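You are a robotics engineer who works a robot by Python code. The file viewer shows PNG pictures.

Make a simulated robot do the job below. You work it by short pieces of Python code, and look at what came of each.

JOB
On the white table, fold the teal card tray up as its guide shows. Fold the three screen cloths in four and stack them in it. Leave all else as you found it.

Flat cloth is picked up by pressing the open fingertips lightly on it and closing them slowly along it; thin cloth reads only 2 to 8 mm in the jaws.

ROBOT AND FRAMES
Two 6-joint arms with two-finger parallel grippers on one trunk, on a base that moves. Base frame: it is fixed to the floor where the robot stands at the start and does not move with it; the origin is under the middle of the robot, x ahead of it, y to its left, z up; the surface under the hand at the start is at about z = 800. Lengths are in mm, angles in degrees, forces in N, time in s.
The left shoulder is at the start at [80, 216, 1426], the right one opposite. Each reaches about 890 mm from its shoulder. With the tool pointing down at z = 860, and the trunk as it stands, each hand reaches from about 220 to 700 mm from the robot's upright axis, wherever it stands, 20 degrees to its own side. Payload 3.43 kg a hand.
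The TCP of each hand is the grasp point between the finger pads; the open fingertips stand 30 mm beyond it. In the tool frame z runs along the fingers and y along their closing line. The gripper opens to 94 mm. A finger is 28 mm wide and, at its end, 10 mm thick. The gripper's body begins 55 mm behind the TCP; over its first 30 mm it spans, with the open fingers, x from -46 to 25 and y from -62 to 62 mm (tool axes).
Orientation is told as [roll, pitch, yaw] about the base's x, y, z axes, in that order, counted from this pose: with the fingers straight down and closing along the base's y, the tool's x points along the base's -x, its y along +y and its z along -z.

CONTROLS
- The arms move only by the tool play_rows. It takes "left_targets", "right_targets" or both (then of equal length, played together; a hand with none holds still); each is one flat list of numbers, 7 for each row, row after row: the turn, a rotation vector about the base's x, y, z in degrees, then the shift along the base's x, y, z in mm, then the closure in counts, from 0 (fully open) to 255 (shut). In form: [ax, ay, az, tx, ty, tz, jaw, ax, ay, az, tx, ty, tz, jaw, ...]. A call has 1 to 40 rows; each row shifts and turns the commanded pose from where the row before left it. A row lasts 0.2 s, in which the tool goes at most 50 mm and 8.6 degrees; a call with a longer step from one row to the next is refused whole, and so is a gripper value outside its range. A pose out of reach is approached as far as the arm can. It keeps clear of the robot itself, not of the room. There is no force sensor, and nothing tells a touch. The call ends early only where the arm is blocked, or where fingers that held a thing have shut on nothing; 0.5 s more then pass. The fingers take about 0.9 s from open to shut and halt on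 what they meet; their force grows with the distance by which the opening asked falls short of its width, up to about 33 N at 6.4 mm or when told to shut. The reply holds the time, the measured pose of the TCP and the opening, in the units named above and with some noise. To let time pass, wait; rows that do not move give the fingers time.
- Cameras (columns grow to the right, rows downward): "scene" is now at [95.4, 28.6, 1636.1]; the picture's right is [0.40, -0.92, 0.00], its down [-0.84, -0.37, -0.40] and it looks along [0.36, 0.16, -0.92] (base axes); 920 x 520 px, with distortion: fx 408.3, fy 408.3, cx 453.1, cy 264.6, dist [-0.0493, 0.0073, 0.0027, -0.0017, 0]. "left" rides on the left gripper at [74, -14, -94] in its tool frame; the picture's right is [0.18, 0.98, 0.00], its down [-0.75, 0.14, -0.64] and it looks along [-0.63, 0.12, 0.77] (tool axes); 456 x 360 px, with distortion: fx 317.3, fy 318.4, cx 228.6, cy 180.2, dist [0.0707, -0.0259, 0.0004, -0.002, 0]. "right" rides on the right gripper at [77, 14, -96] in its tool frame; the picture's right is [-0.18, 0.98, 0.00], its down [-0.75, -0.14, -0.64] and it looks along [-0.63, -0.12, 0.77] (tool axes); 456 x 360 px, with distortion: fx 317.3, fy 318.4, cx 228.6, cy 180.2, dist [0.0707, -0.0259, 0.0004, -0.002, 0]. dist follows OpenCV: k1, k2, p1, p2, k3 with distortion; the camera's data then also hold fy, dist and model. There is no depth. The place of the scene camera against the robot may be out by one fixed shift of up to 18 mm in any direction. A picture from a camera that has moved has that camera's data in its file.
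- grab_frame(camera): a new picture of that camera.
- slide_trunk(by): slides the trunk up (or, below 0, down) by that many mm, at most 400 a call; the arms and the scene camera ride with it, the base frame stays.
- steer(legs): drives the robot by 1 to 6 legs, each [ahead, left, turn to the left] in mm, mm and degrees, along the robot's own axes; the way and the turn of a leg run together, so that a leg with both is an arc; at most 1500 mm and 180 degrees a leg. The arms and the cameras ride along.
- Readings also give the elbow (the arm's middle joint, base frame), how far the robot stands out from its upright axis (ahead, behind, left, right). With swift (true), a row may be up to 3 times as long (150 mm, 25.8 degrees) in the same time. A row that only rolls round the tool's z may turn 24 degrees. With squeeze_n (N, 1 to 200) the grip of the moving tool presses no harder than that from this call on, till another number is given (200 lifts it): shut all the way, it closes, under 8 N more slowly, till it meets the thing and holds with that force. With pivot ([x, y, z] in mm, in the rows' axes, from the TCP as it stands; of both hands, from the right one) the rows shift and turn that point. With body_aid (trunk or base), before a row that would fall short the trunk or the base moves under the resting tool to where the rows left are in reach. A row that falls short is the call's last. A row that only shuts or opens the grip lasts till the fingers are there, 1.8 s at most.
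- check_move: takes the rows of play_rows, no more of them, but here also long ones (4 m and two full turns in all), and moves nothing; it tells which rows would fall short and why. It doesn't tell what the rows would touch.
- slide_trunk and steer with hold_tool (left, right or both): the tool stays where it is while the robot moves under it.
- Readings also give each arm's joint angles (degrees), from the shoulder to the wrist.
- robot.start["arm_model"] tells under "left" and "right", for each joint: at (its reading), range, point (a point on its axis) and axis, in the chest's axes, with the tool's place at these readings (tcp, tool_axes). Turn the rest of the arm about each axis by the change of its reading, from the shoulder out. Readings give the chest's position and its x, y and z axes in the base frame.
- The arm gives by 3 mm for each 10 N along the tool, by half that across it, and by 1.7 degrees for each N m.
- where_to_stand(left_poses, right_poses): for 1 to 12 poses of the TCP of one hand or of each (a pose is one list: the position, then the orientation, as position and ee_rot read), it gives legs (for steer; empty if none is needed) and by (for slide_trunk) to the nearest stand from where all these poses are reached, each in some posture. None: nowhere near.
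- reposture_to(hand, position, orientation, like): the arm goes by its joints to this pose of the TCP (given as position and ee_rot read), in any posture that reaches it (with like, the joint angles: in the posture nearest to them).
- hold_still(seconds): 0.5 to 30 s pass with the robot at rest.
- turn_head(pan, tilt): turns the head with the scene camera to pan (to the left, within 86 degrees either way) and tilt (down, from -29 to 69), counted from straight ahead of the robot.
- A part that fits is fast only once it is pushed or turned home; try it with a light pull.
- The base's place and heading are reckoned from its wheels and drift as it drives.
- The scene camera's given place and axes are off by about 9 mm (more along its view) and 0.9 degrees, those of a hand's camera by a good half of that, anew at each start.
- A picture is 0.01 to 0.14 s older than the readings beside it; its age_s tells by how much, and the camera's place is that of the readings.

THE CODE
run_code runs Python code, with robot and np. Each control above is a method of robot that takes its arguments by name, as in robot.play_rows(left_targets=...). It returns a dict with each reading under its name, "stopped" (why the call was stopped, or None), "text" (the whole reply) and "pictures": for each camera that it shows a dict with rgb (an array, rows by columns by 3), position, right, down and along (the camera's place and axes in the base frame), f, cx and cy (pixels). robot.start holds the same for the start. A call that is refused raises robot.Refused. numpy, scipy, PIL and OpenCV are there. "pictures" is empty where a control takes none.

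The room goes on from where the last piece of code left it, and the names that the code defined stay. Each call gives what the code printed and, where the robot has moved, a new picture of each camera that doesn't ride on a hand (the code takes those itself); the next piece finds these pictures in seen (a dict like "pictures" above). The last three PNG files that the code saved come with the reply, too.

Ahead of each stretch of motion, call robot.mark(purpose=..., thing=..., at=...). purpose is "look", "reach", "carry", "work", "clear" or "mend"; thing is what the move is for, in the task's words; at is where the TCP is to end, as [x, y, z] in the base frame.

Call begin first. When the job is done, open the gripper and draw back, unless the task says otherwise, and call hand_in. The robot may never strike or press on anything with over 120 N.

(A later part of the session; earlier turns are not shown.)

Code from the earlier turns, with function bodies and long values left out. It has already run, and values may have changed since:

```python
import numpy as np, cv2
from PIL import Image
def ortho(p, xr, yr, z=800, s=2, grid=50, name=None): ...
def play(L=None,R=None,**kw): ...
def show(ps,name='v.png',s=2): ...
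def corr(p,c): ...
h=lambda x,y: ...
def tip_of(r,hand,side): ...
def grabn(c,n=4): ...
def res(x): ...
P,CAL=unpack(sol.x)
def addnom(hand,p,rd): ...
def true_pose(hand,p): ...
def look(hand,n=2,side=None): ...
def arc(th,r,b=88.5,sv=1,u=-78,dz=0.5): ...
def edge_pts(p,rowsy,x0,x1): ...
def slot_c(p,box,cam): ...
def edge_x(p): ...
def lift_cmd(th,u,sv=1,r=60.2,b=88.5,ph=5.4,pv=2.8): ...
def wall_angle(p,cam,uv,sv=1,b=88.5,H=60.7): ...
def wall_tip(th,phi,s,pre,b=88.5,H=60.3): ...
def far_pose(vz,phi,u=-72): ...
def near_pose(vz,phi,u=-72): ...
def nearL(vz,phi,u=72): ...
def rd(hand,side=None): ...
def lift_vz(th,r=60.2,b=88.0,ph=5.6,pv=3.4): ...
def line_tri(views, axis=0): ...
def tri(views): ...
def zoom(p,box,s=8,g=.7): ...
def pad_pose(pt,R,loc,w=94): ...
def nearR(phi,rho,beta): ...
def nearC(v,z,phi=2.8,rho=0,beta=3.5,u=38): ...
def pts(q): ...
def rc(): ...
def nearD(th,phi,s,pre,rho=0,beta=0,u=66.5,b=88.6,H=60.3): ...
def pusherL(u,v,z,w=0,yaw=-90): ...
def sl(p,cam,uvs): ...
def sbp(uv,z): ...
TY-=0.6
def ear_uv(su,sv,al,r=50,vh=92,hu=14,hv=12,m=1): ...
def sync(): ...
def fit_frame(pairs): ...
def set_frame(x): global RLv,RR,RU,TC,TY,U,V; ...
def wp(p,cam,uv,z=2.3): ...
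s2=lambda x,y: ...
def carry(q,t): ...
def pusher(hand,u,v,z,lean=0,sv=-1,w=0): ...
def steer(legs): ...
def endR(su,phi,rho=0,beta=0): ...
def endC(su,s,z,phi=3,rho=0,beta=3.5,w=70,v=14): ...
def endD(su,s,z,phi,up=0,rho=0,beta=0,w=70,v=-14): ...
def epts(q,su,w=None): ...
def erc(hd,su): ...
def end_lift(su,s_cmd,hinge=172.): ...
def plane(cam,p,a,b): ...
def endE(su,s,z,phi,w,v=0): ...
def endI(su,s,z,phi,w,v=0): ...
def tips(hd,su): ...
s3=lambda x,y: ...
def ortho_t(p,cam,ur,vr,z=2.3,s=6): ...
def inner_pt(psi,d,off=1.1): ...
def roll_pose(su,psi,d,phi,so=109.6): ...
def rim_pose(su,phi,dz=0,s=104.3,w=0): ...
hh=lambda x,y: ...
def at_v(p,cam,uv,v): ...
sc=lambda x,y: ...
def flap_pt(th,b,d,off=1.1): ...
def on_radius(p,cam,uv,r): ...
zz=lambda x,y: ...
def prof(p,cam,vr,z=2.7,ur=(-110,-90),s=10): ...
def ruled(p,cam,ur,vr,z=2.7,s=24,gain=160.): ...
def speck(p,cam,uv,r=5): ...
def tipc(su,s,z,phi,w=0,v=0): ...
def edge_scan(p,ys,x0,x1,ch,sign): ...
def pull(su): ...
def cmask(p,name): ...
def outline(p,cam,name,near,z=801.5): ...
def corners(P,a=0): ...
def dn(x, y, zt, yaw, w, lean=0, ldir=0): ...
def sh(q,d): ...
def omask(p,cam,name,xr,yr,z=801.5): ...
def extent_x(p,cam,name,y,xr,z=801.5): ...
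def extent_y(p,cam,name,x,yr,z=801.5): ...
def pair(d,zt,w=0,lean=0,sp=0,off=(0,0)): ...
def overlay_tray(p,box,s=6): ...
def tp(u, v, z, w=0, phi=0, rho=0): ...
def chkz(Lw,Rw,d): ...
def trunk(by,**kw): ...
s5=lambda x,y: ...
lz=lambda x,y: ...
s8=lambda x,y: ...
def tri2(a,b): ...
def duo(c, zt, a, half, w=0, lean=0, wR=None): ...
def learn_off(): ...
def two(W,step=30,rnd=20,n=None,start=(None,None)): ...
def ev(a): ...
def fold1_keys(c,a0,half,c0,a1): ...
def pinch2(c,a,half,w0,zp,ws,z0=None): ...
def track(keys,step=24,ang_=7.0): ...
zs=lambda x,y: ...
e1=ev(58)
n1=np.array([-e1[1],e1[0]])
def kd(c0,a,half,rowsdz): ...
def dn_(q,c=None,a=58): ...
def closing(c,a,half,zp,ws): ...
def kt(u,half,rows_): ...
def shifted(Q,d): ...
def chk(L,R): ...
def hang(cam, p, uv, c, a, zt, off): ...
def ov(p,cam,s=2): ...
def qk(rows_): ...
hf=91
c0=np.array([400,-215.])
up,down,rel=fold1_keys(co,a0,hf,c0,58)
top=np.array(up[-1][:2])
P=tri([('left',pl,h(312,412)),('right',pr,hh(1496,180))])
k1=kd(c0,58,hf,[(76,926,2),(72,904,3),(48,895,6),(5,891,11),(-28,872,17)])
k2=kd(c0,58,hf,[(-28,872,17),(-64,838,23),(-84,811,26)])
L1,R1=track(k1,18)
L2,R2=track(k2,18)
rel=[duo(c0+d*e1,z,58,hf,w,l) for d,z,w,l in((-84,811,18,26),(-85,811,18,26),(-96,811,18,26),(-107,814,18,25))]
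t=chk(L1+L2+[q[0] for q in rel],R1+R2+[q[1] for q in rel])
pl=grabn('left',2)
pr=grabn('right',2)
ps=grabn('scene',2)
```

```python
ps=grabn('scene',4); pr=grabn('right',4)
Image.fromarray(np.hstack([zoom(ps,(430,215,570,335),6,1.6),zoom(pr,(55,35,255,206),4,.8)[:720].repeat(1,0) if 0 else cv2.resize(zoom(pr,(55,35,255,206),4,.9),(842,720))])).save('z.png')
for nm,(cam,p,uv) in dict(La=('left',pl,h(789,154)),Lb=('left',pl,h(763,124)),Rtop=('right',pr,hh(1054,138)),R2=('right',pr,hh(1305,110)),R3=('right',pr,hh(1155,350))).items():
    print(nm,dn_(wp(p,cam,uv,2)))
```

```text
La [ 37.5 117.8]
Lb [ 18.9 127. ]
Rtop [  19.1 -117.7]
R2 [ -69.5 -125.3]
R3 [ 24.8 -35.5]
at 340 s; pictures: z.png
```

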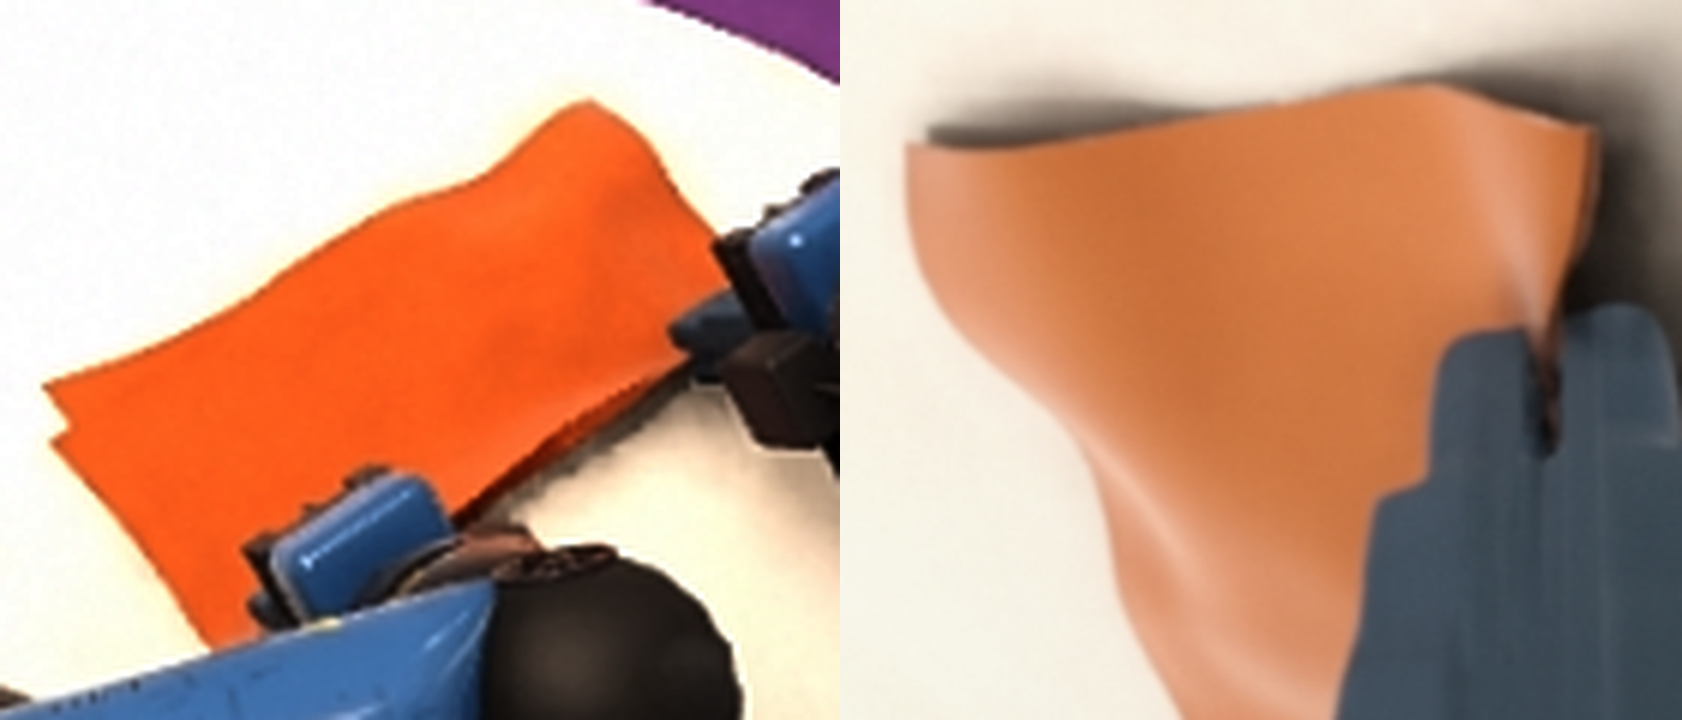

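```python
kk=[(*(c0-107*e1),814,58,hf,18,25),(*(c0-109*e1),836,58,hf,20,21),(*(c0-95*e1),856,48,86,30,13)]
L3,R3=track(kk,30,8)
robot.mark(purpose='clear',thing='orange screen cloth',at=[float(x) for x in L3[-1]['p']])
r=play([q[0] for q in rel]+L3,[q[1] for q in rel]+R3)
pl=grabn('left',2); pr=grabn('right',3); ps=grabn('scene',3)
show([pl,pr],'h.png',2); Image.fromarray(zoom(ps,(430,215,570,345),6,1.6)).save('z.png')
```

```text
t 342.2 stopped: None
  left [ 281.5 -240.5  885.8] [12.9, -0.1, -42.0] w 30.2 err [-0.4  2.3 -0. ] aerr 0.1
  right [ 408.8 -356.   886.4] [-12.9, -0.1, 138.2] w 29.9 err [1.1 1.1 3. ] aerr 0.6
at 342 s; pictures: scene, h.png, z.png
```

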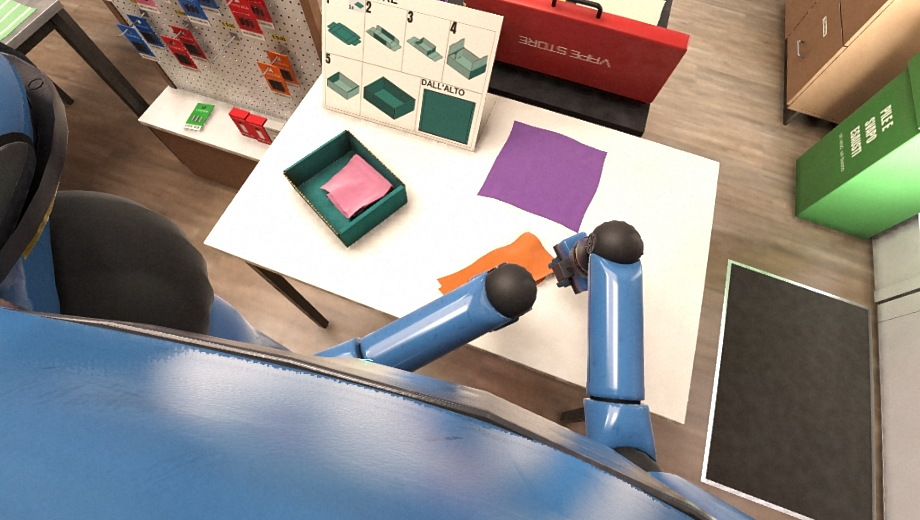

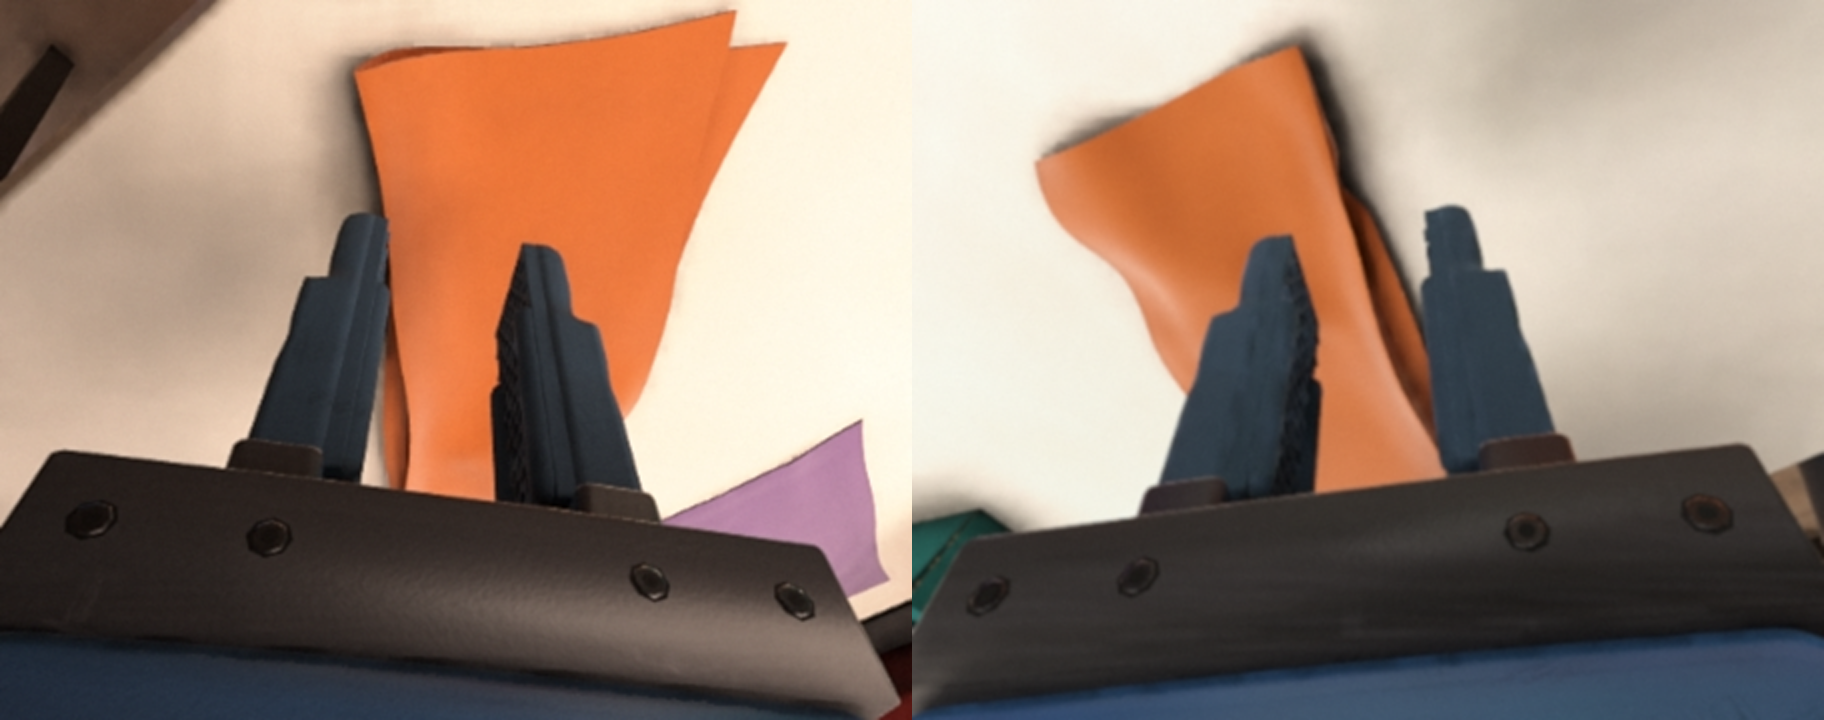

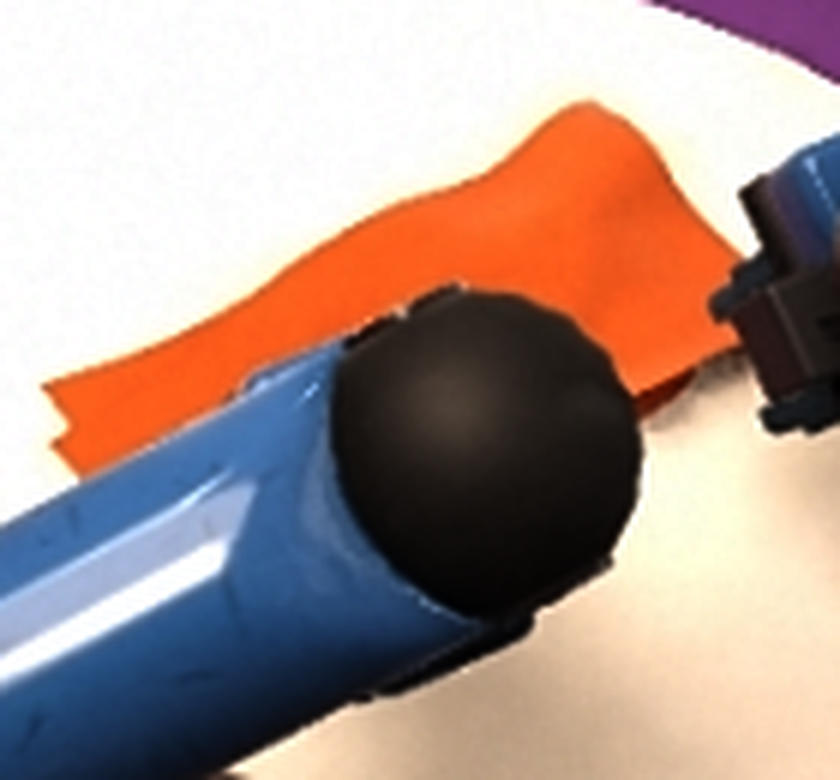

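```python
cs=c0-42*e1+1*n1
kk=[(*(c0-95*e1),856,48,86,30,13),(*(c0-62*e1),860,8,68,52,3),(*cs,852,-32,57,66,0)]
L3,R3=track(kk,30,8); print(chk(L3,R3))
robot.mark(purpose='reach',thing='orange screen cloth',at=[float(x) for x in L3[-1]['p']])
r=play(L3,R3)
pl=grabn('left',3); pr=grabn('right',3); ps=grabn('scene',3)
show([pl,pr],'h.png',2)
o1=ortho(corr(pl,CAL['left']),(220,530),(-400,-90),802.5,2.8,50); o2=ortho(corr(pr,CAL['right']),(220,530),(-400,-90),802.5,2.8,50)
Image.fromarray(np.hstack([o1,o2])).save('o.png')
```

```text
every row is in reach
t 345.1 stopped: None
  left [ 407.3 -198.5  883.3] [0.2, -0.3, -121.9] w 65.2 err [-0.5  3.1  0.7] aerr 0.2
  right [ 346.5 -296.7  883.7] [-0.4, 0.3, 58.1] w 64.8 err [1.2 0.7 3.5] aerr 0.5
at 345 s; pictures: scene, h.png, o.png
```

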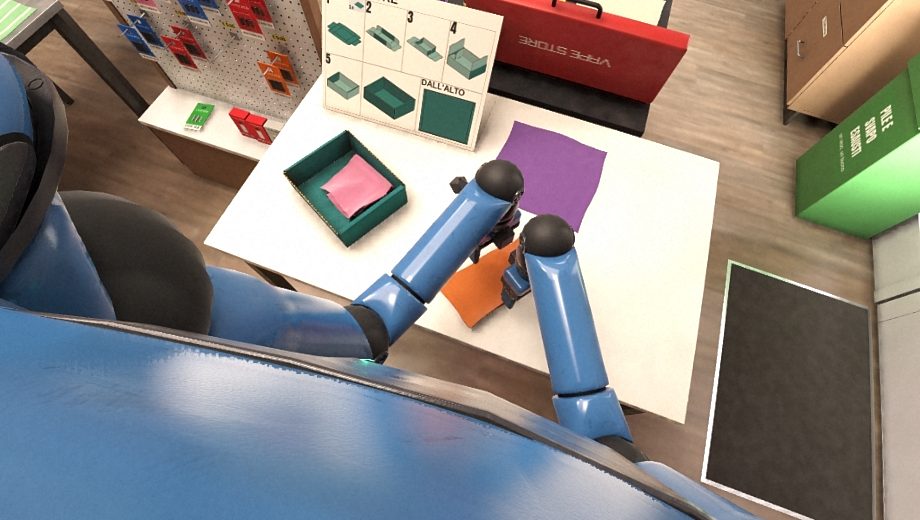

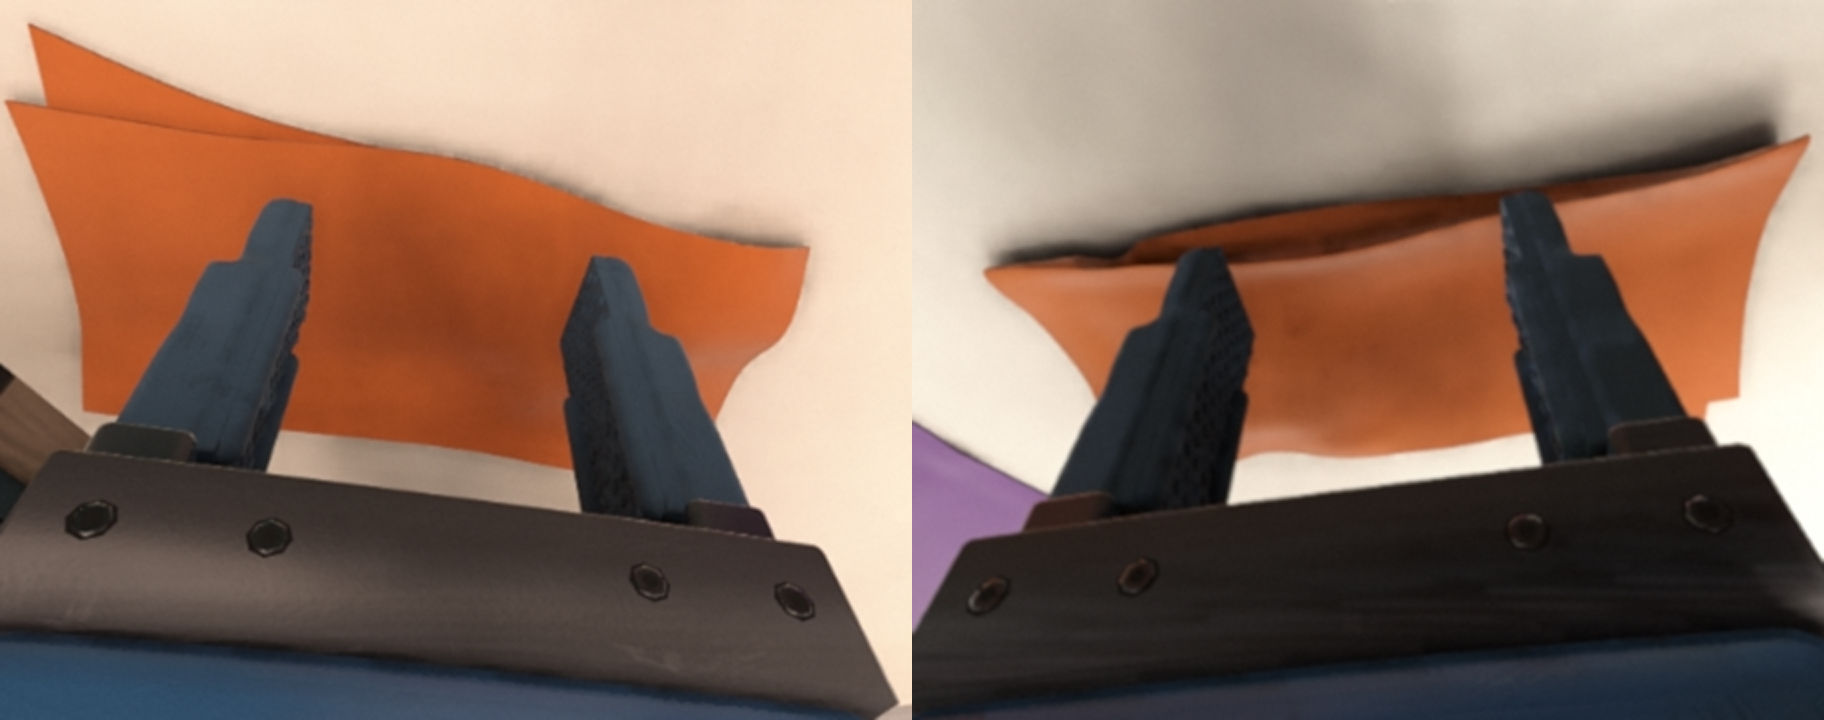

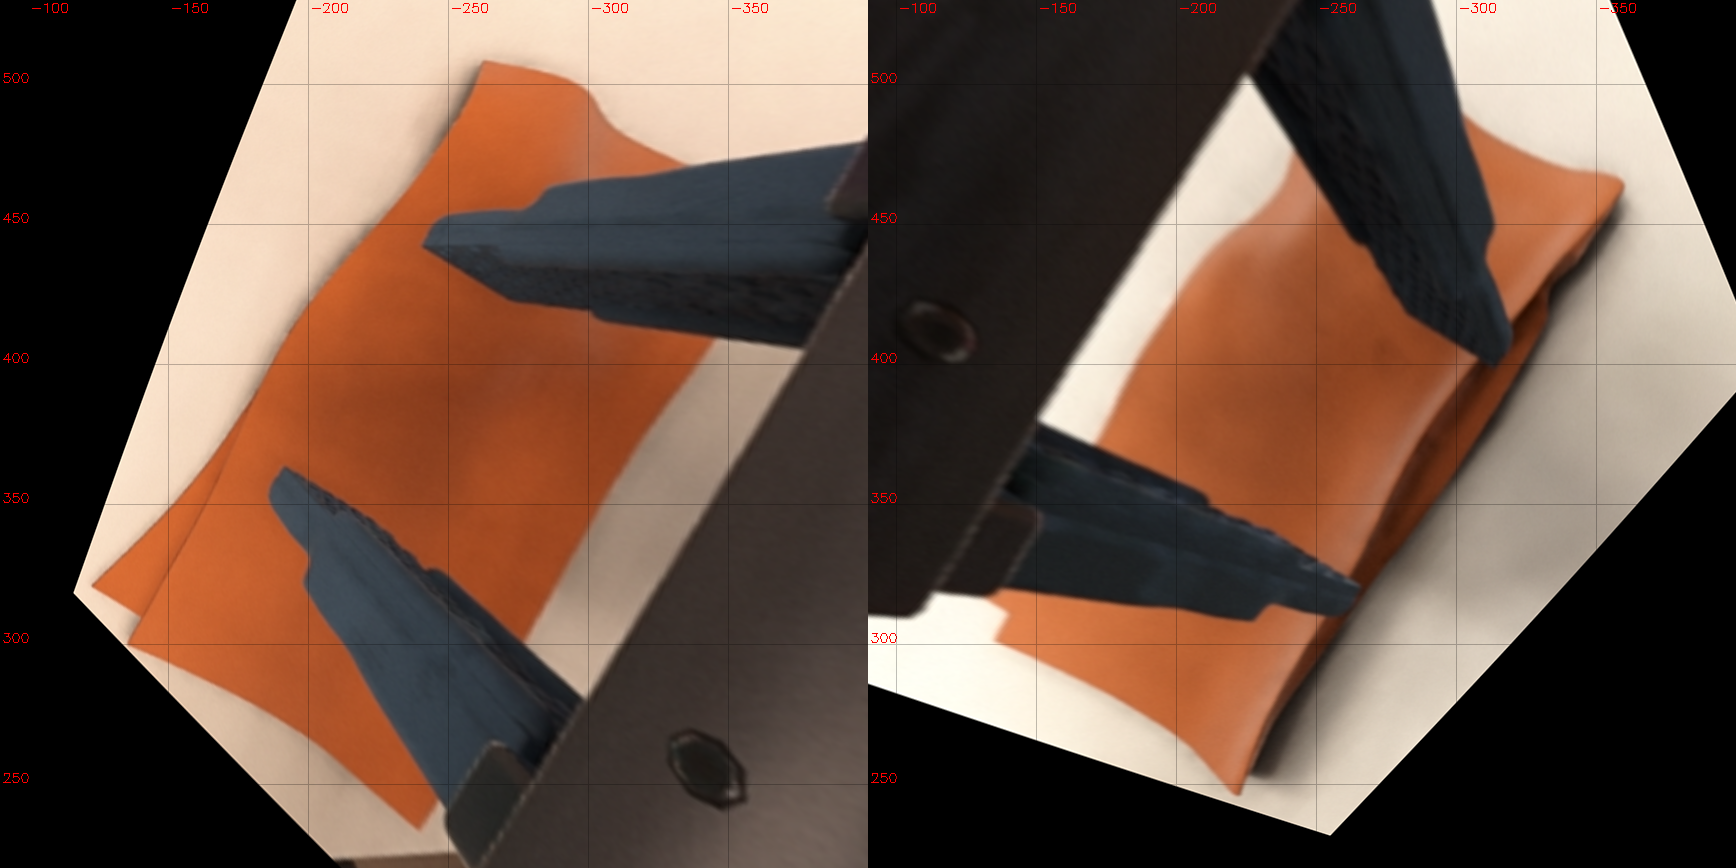

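```python
P=tri([('left',pl,h(83,410)),('right',pr,hh(1810,136))]); print('foldNL',dn_(P),P[2].round(1))
P=tri([('left',pl,h(6,101)),('right',pr,hh(1739,397))]); print('topNL',dn_(P),P[2].round(1))
for nm,(cam,p,uv,z) in dict(botNL=('left',pl,h(29,23),1.5),topFR=('left',pl,h(809,247),6),o1=('left',pl,h(300,140),2),o2=('left',pl,h(400,151),2),o3=('left',pl,h(500,167),2),o4=('left',pl,h(600,203),3),
   foldFR=('right',pr,hh(984,271),8),b0=('right',pr,hh(1140,241),3),b1=('right',pr,hh(1250,218),3),b2=('right',pr,hh(1350,204),3),b3=('right',pr,hh(1450,197),3),b4=('right',pr,hh(1600,181),3)).items():
    print(nm,dn_(wp(p,cam,uv,z)))
for z in (5,10,15,20,25):
    print(z,'crest L',[dn_(wp(pl,'left',h(*q),z)) for q in ((300,431),(400,441),(480,451),(560,467))],' R',[dn_(wp(pr,'right',hh(*q),z)) for q in ((1480,217),(1400,242),(1330,258),(1260,264))])
Image.fromarray(zoom(pr,(30,55,456,175),4,.55)).save('z.png')
```

```text
foldNL [-93.8 119.9] 815.4
topNL [ 14.9 126. ] 803.3
botNL [ 36.3 116.4]
topFR [  18.7 -114.7]
o1 [20.4 47.5]
o2 [23.1 18.4]
o3 [ 24.3 -12. ]
o4 [ 19.4 -45.3]
foldFR [ -91.5 -126.7]
b0 [-91.  -75.7]
b1 [-92.8 -38.2]
b2 [-91.9  -5.9]
b3 [-88.6  25. ]
b4 [-85.3  69.9]
5 crest L [array([-101.8,   42.8]), array([-99.7,   1.4]), array([-99.2, -33.1]), array([-102.3,  -69.7])]  R [array([-81.2,  33.5]), array([-77.1,   7.5]), array([-75.3, -16.1]), array([-77.2, -39.4])]
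10 crest L [array([-96.2,  42.1]), array([-94.2,   1.8]), array([-93.7, -31.8]), array([-96.7, -67.4])]  R [array([-83.9,  33.1]), array([-79.9,   7.8]), array([-78.2, -15.1]), array([-80. , -37.8])]
15 crest L [array([-90.6,  41.3]), array([-88.7,   2.2]), array([-88.2, -30.4]), array([-91.1, -65. ])]  R [array([-86.6,  32.7]), array([-82.7,   8.1]), array([-81.1, -14.2]), array([-82.8, -36.2])]
20 crest L [array([-85. ,  40.6]), array([-83.2,   2.5]), array([-82.7, -29.1]), array([-85.5, -62.7])]  R [array([-89.3,  32.2]), array([-85.5,   8.4]), array([-83.9, -13.2]), array([-85.6, -34.6])]
25 crest L [array([-79.5,  39.8]), array([-77.7,   2.9]), array([-77.1, -27.8]), array([-79.9, -60.4])]  R [array([-92. ,  31.8]), array([-88.4,   8.7]), array([-86.8, -12.3]), array([-88.4, -33. ])]
at 345 s; pictures: z.png
```

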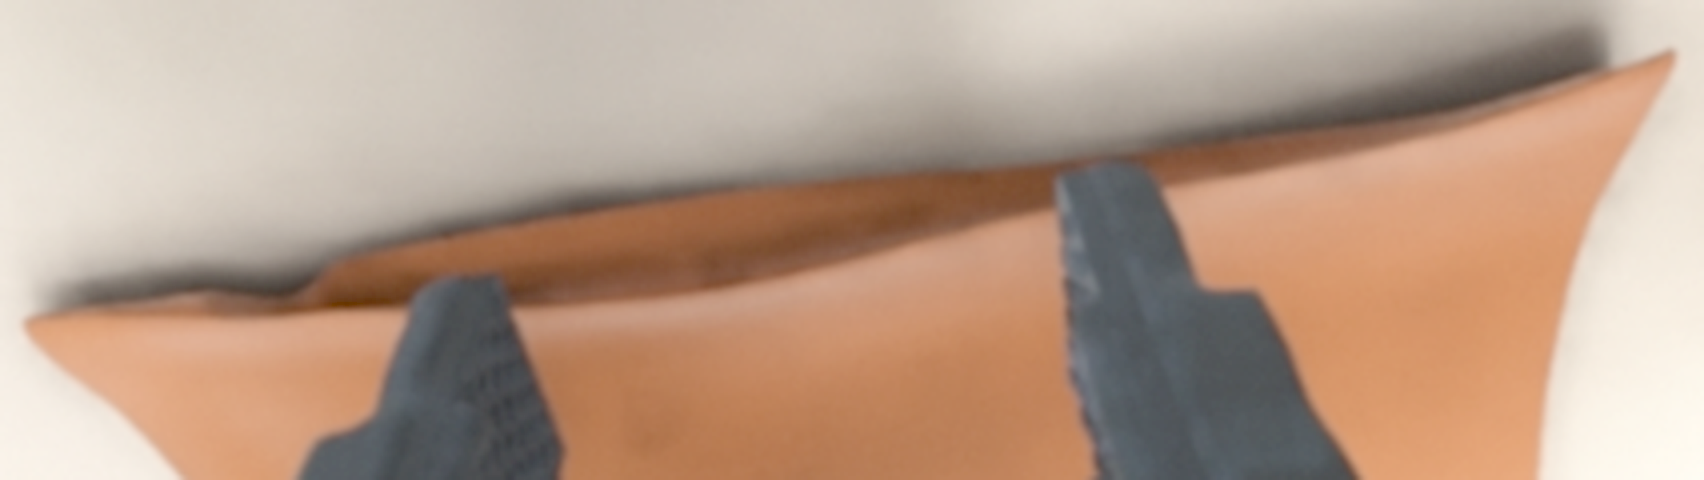

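```python
learn_off()
cs=c0-41*e1+1.5*n1
def pinch_f2(cs,e,zp,w0=66,slide=11):
    K=[(*(cs+slide*e),836,-32,51,w0,0),(*(cs+slide*e),821,-32,49.5,w0,0),(*(cs+slide*.55*e),812,-32,49.5,w0,0),(*(cs+slide*.1*e),805,-32,49.5,w0,0),(*cs,zp,-32,49.5,w0,0),(*cs,zp,-32,49.5,w0,0)]
    return qk(K)
L,R=pinch_f2(cs,e1,800.0)
Lc,Rc=closing(cs,-32,49.5,800.0,[54,42,30])
print(chk(L+Lc,R+Rc))
robot.mark(purpose='reach',thing='orange screen cloth',at=[float(x) for x in L[-1]['p']])
r=play(L,R)
pl0=grabn('left',1); pr0=grabn('right',1)
r=play(Lc,Rc)
pl=grabn('left',1); pr=grabn('right',1)
show([pl0,pr0],'h0.png',2); show([pl,pr],'h.png',2)
```

```text
every row is in reach
t 346.6 stopped: None
  left [ 403.4 -207.4  832.3] [0.1, 0.4, -122.2] w 65.2 err [-0.3  2.7  3. ] aerr 0.3
  right [ 351.1 -289.6  832.7] [-0.1, -0.2, 58.1] w 64.8 err [1.5 2.1 6.2] aerr 0.7
t 353.7 stopped: None
  left [ 403.4 -207.5  832.3] [0.3, 0.3, -122.1] w 28.8 err [-0.3  2.6  3.1] aerr 0.3
  right [ 350.7 -289.8  832.6] [0.0, -0.5, 58.1] w 28.4 err [1.1 1.9 6.2] aerr 0.8
at 354 s; pictures: scene, h0.png, h.png
```

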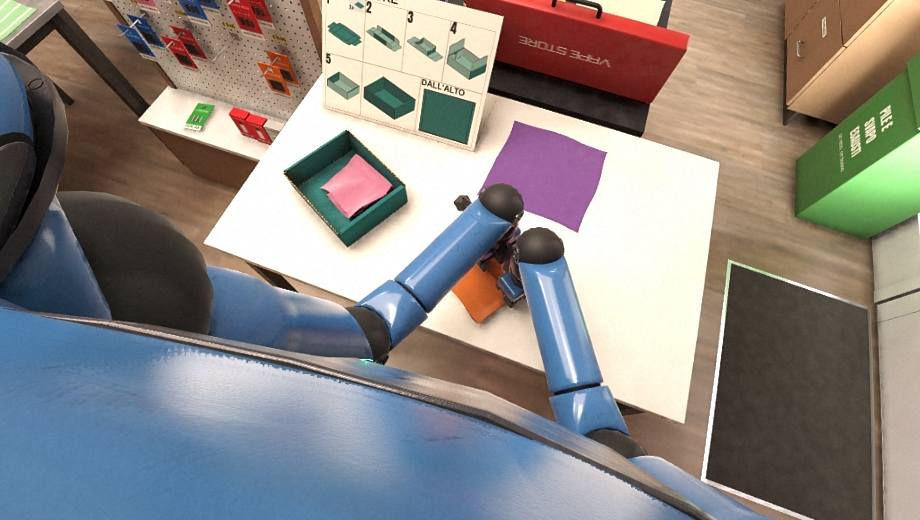

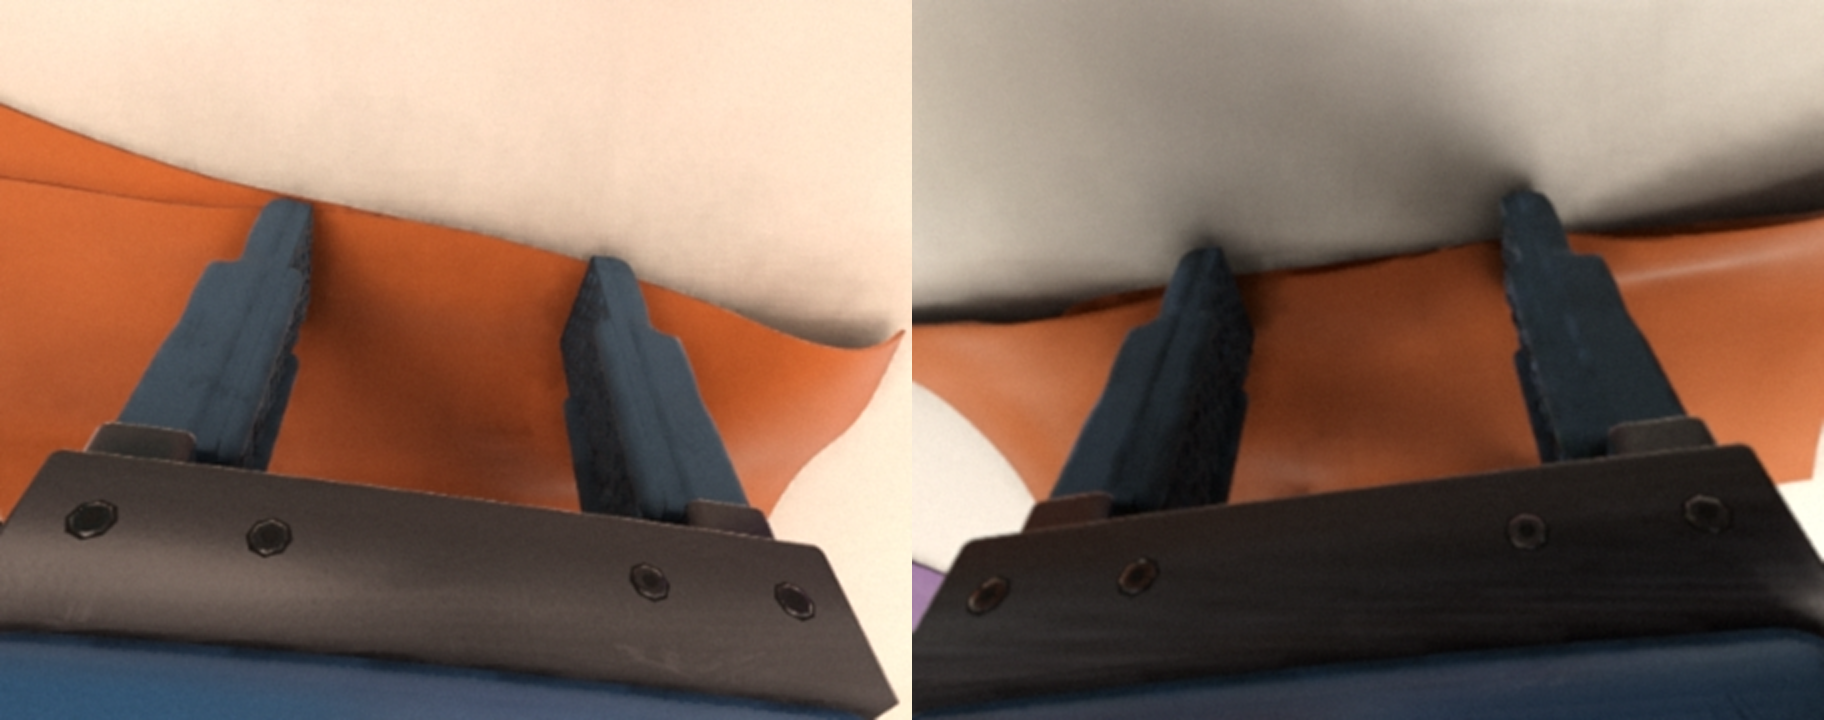

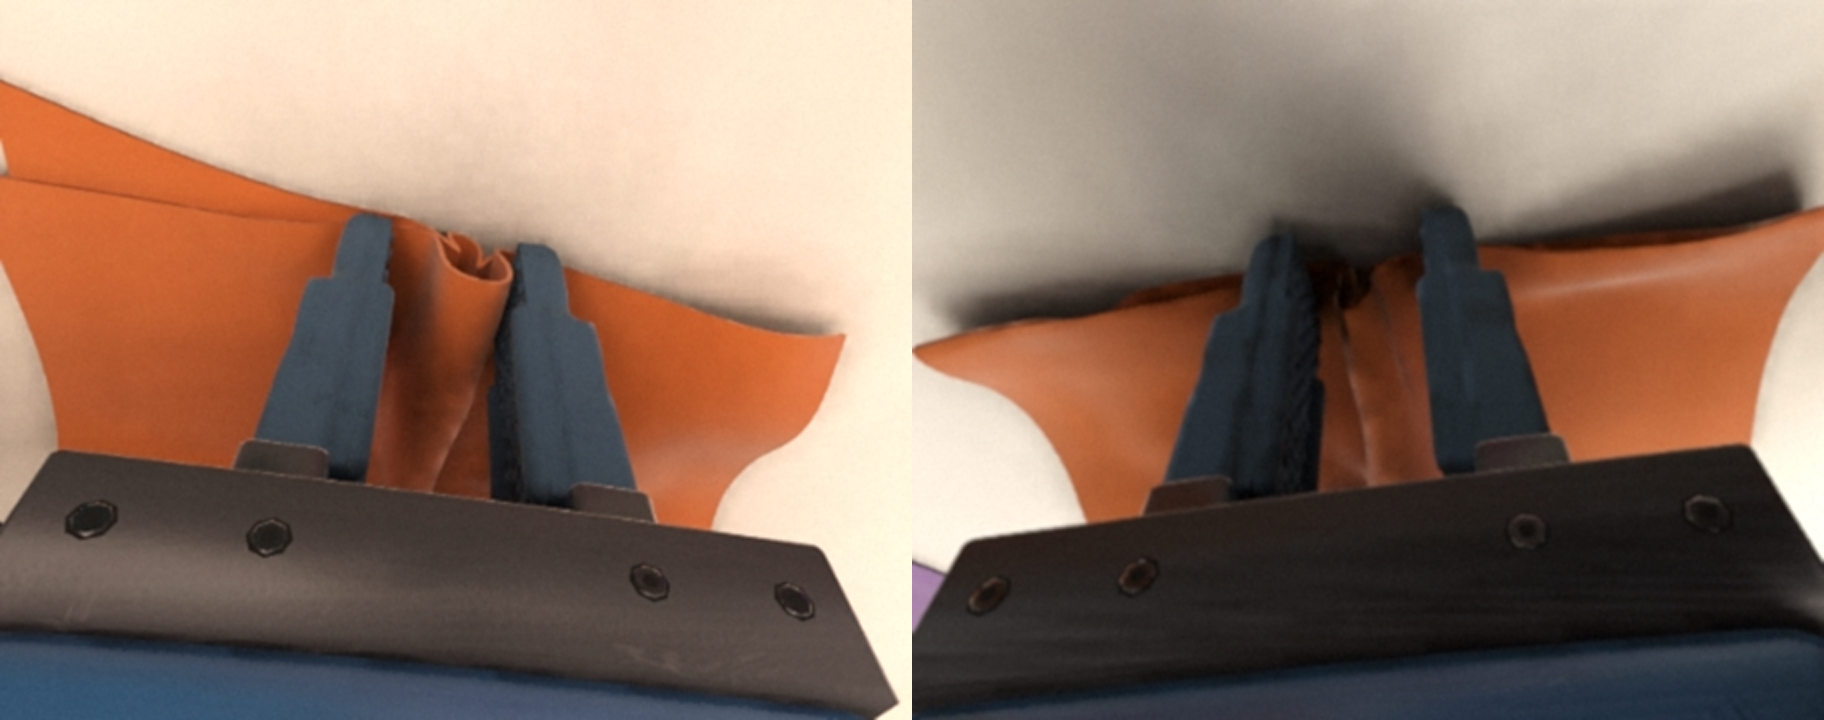

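```python
Lc,Rc=closing(cs,-32,49.5,799.9,[0])
r=play(Lc,Rc)
robot.mark(purpose='carry',thing='orange screen cloth',at=[float(x) for x in duo(cs,850,-32,49.5)[0]['p']])
L,R=track([(*cs,800,-32,49.5,0,0),(*cs,850,-32,49.5,0,0)],14)
r=play(L,R)
pl=grabn('left',1); pr=grabn('right',1)
show([pl,pr],'h.png',2)
```

```text
t 358.9 stopped: None
  left [ 403.3 -208.1  832.5] [0.3, 0.2, -122.0] w 7.9 err [-0.4  2.   3.3] aerr 0.3
  right [ 351.5 -289.8  832.8] [0.1, -0.2, 58.1] w 6.5 err [1.9 1.9 6.4] aerr 0.6
t 360.3 stopped: None
  left [ 402.8 -207.5  879.8] [0.1, 0.2, -122.1] w 7.2 err [-0.9  2.6  0.5] aerr 0.1
  right [ 350.9 -290.3  879.9] [0.3, 0.1, 58.1] w 6.1 err [1.3 1.4 3.4] aerr 0.4
at 360 s; pictures: scene, h.png
```

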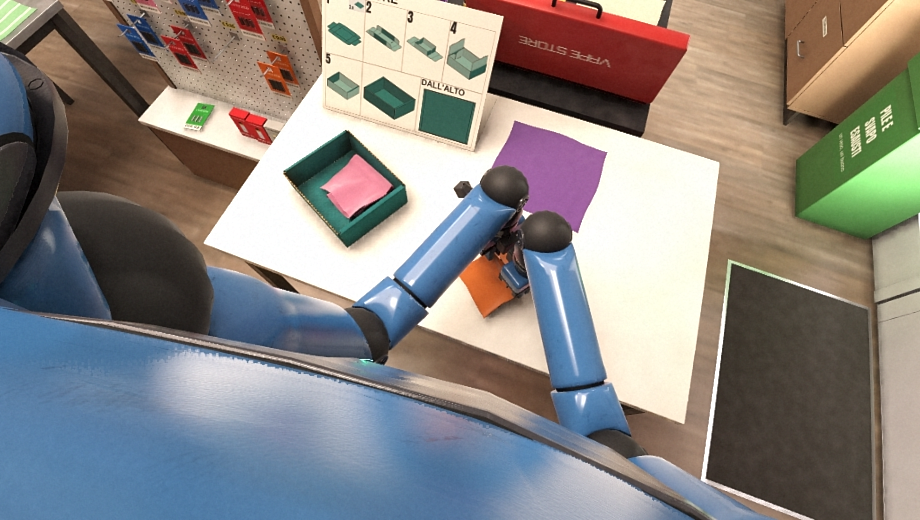

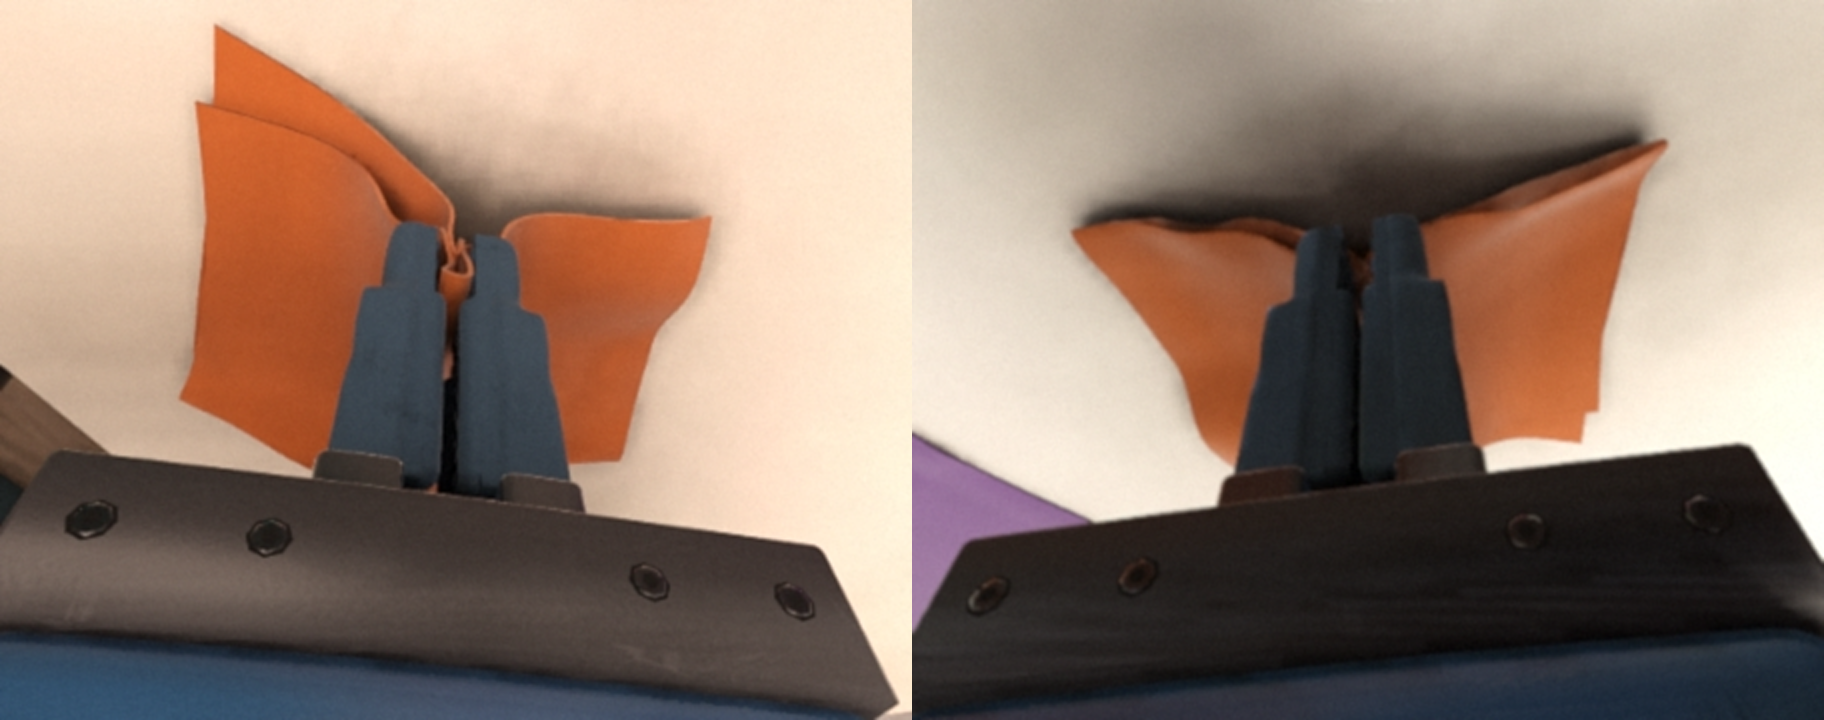

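```python
ch=np.array([404.,-172.])
up=[(*cs,850,-32,49.5,0,0),(*cs,905,-31,49.5,0,1),(*(cs*.65+.35*ch),952,-27,49.5,0,7),(*ch,983,TY,49.5,0,12)]
Lu,Ru=track(up,22); t=chk(Lu,Ru); print(t)
if 'every row' in t:
    robot.mark(purpose='carry',thing='orange screen cloth',at=[float(x) for x in Lu[-1]['p']+[0,282,0]])
    r=play(Lu,Ru)
    pl0=grabn('left',1); pr0=grabn('right',1)
    show([pl0,pr0],'h0.png',2)
    if min(r['left_width'],r['right_width'])>2.5:
        r=steer([[0,282,0]])
        pl=grabn('left',1); pr=grabn('right',1); ps=grabn('scene',1)
        Image.fromarray(np.hstack([ov(pl,'left'),ov(pr,'right')])).save('h.png')
```

```text
every row is in reach
t 362.9 stopped: None
  left [ 418.4 -124.6 1012.4] [11.9, 0.1, -113.7] w 7.6 err [-0.2  2.6  0.8] aerr 0.1
  right [ 378.9 -213.7 1012.5] [-11.5, 0.1, 66.2] w 6.1 err [1.6 1.9 3.7] aerr 0.2
t 365.0 stopped: None
  left [ 421.2  149.7 1011.4] [12.0, 0.0, -114.0] w 7.6 err [-0.2  2.6  0.8] aerr 0.1
  right [ 381.2   60.4 1012.2] [-11.9, 0.1, 65.9] w 6.1 err [1.6 1.9 3.7] aerr 0.2
[-57.3, -24.0, -1.1]
at 365 s; pictures: scene, h0.png, h.png
```

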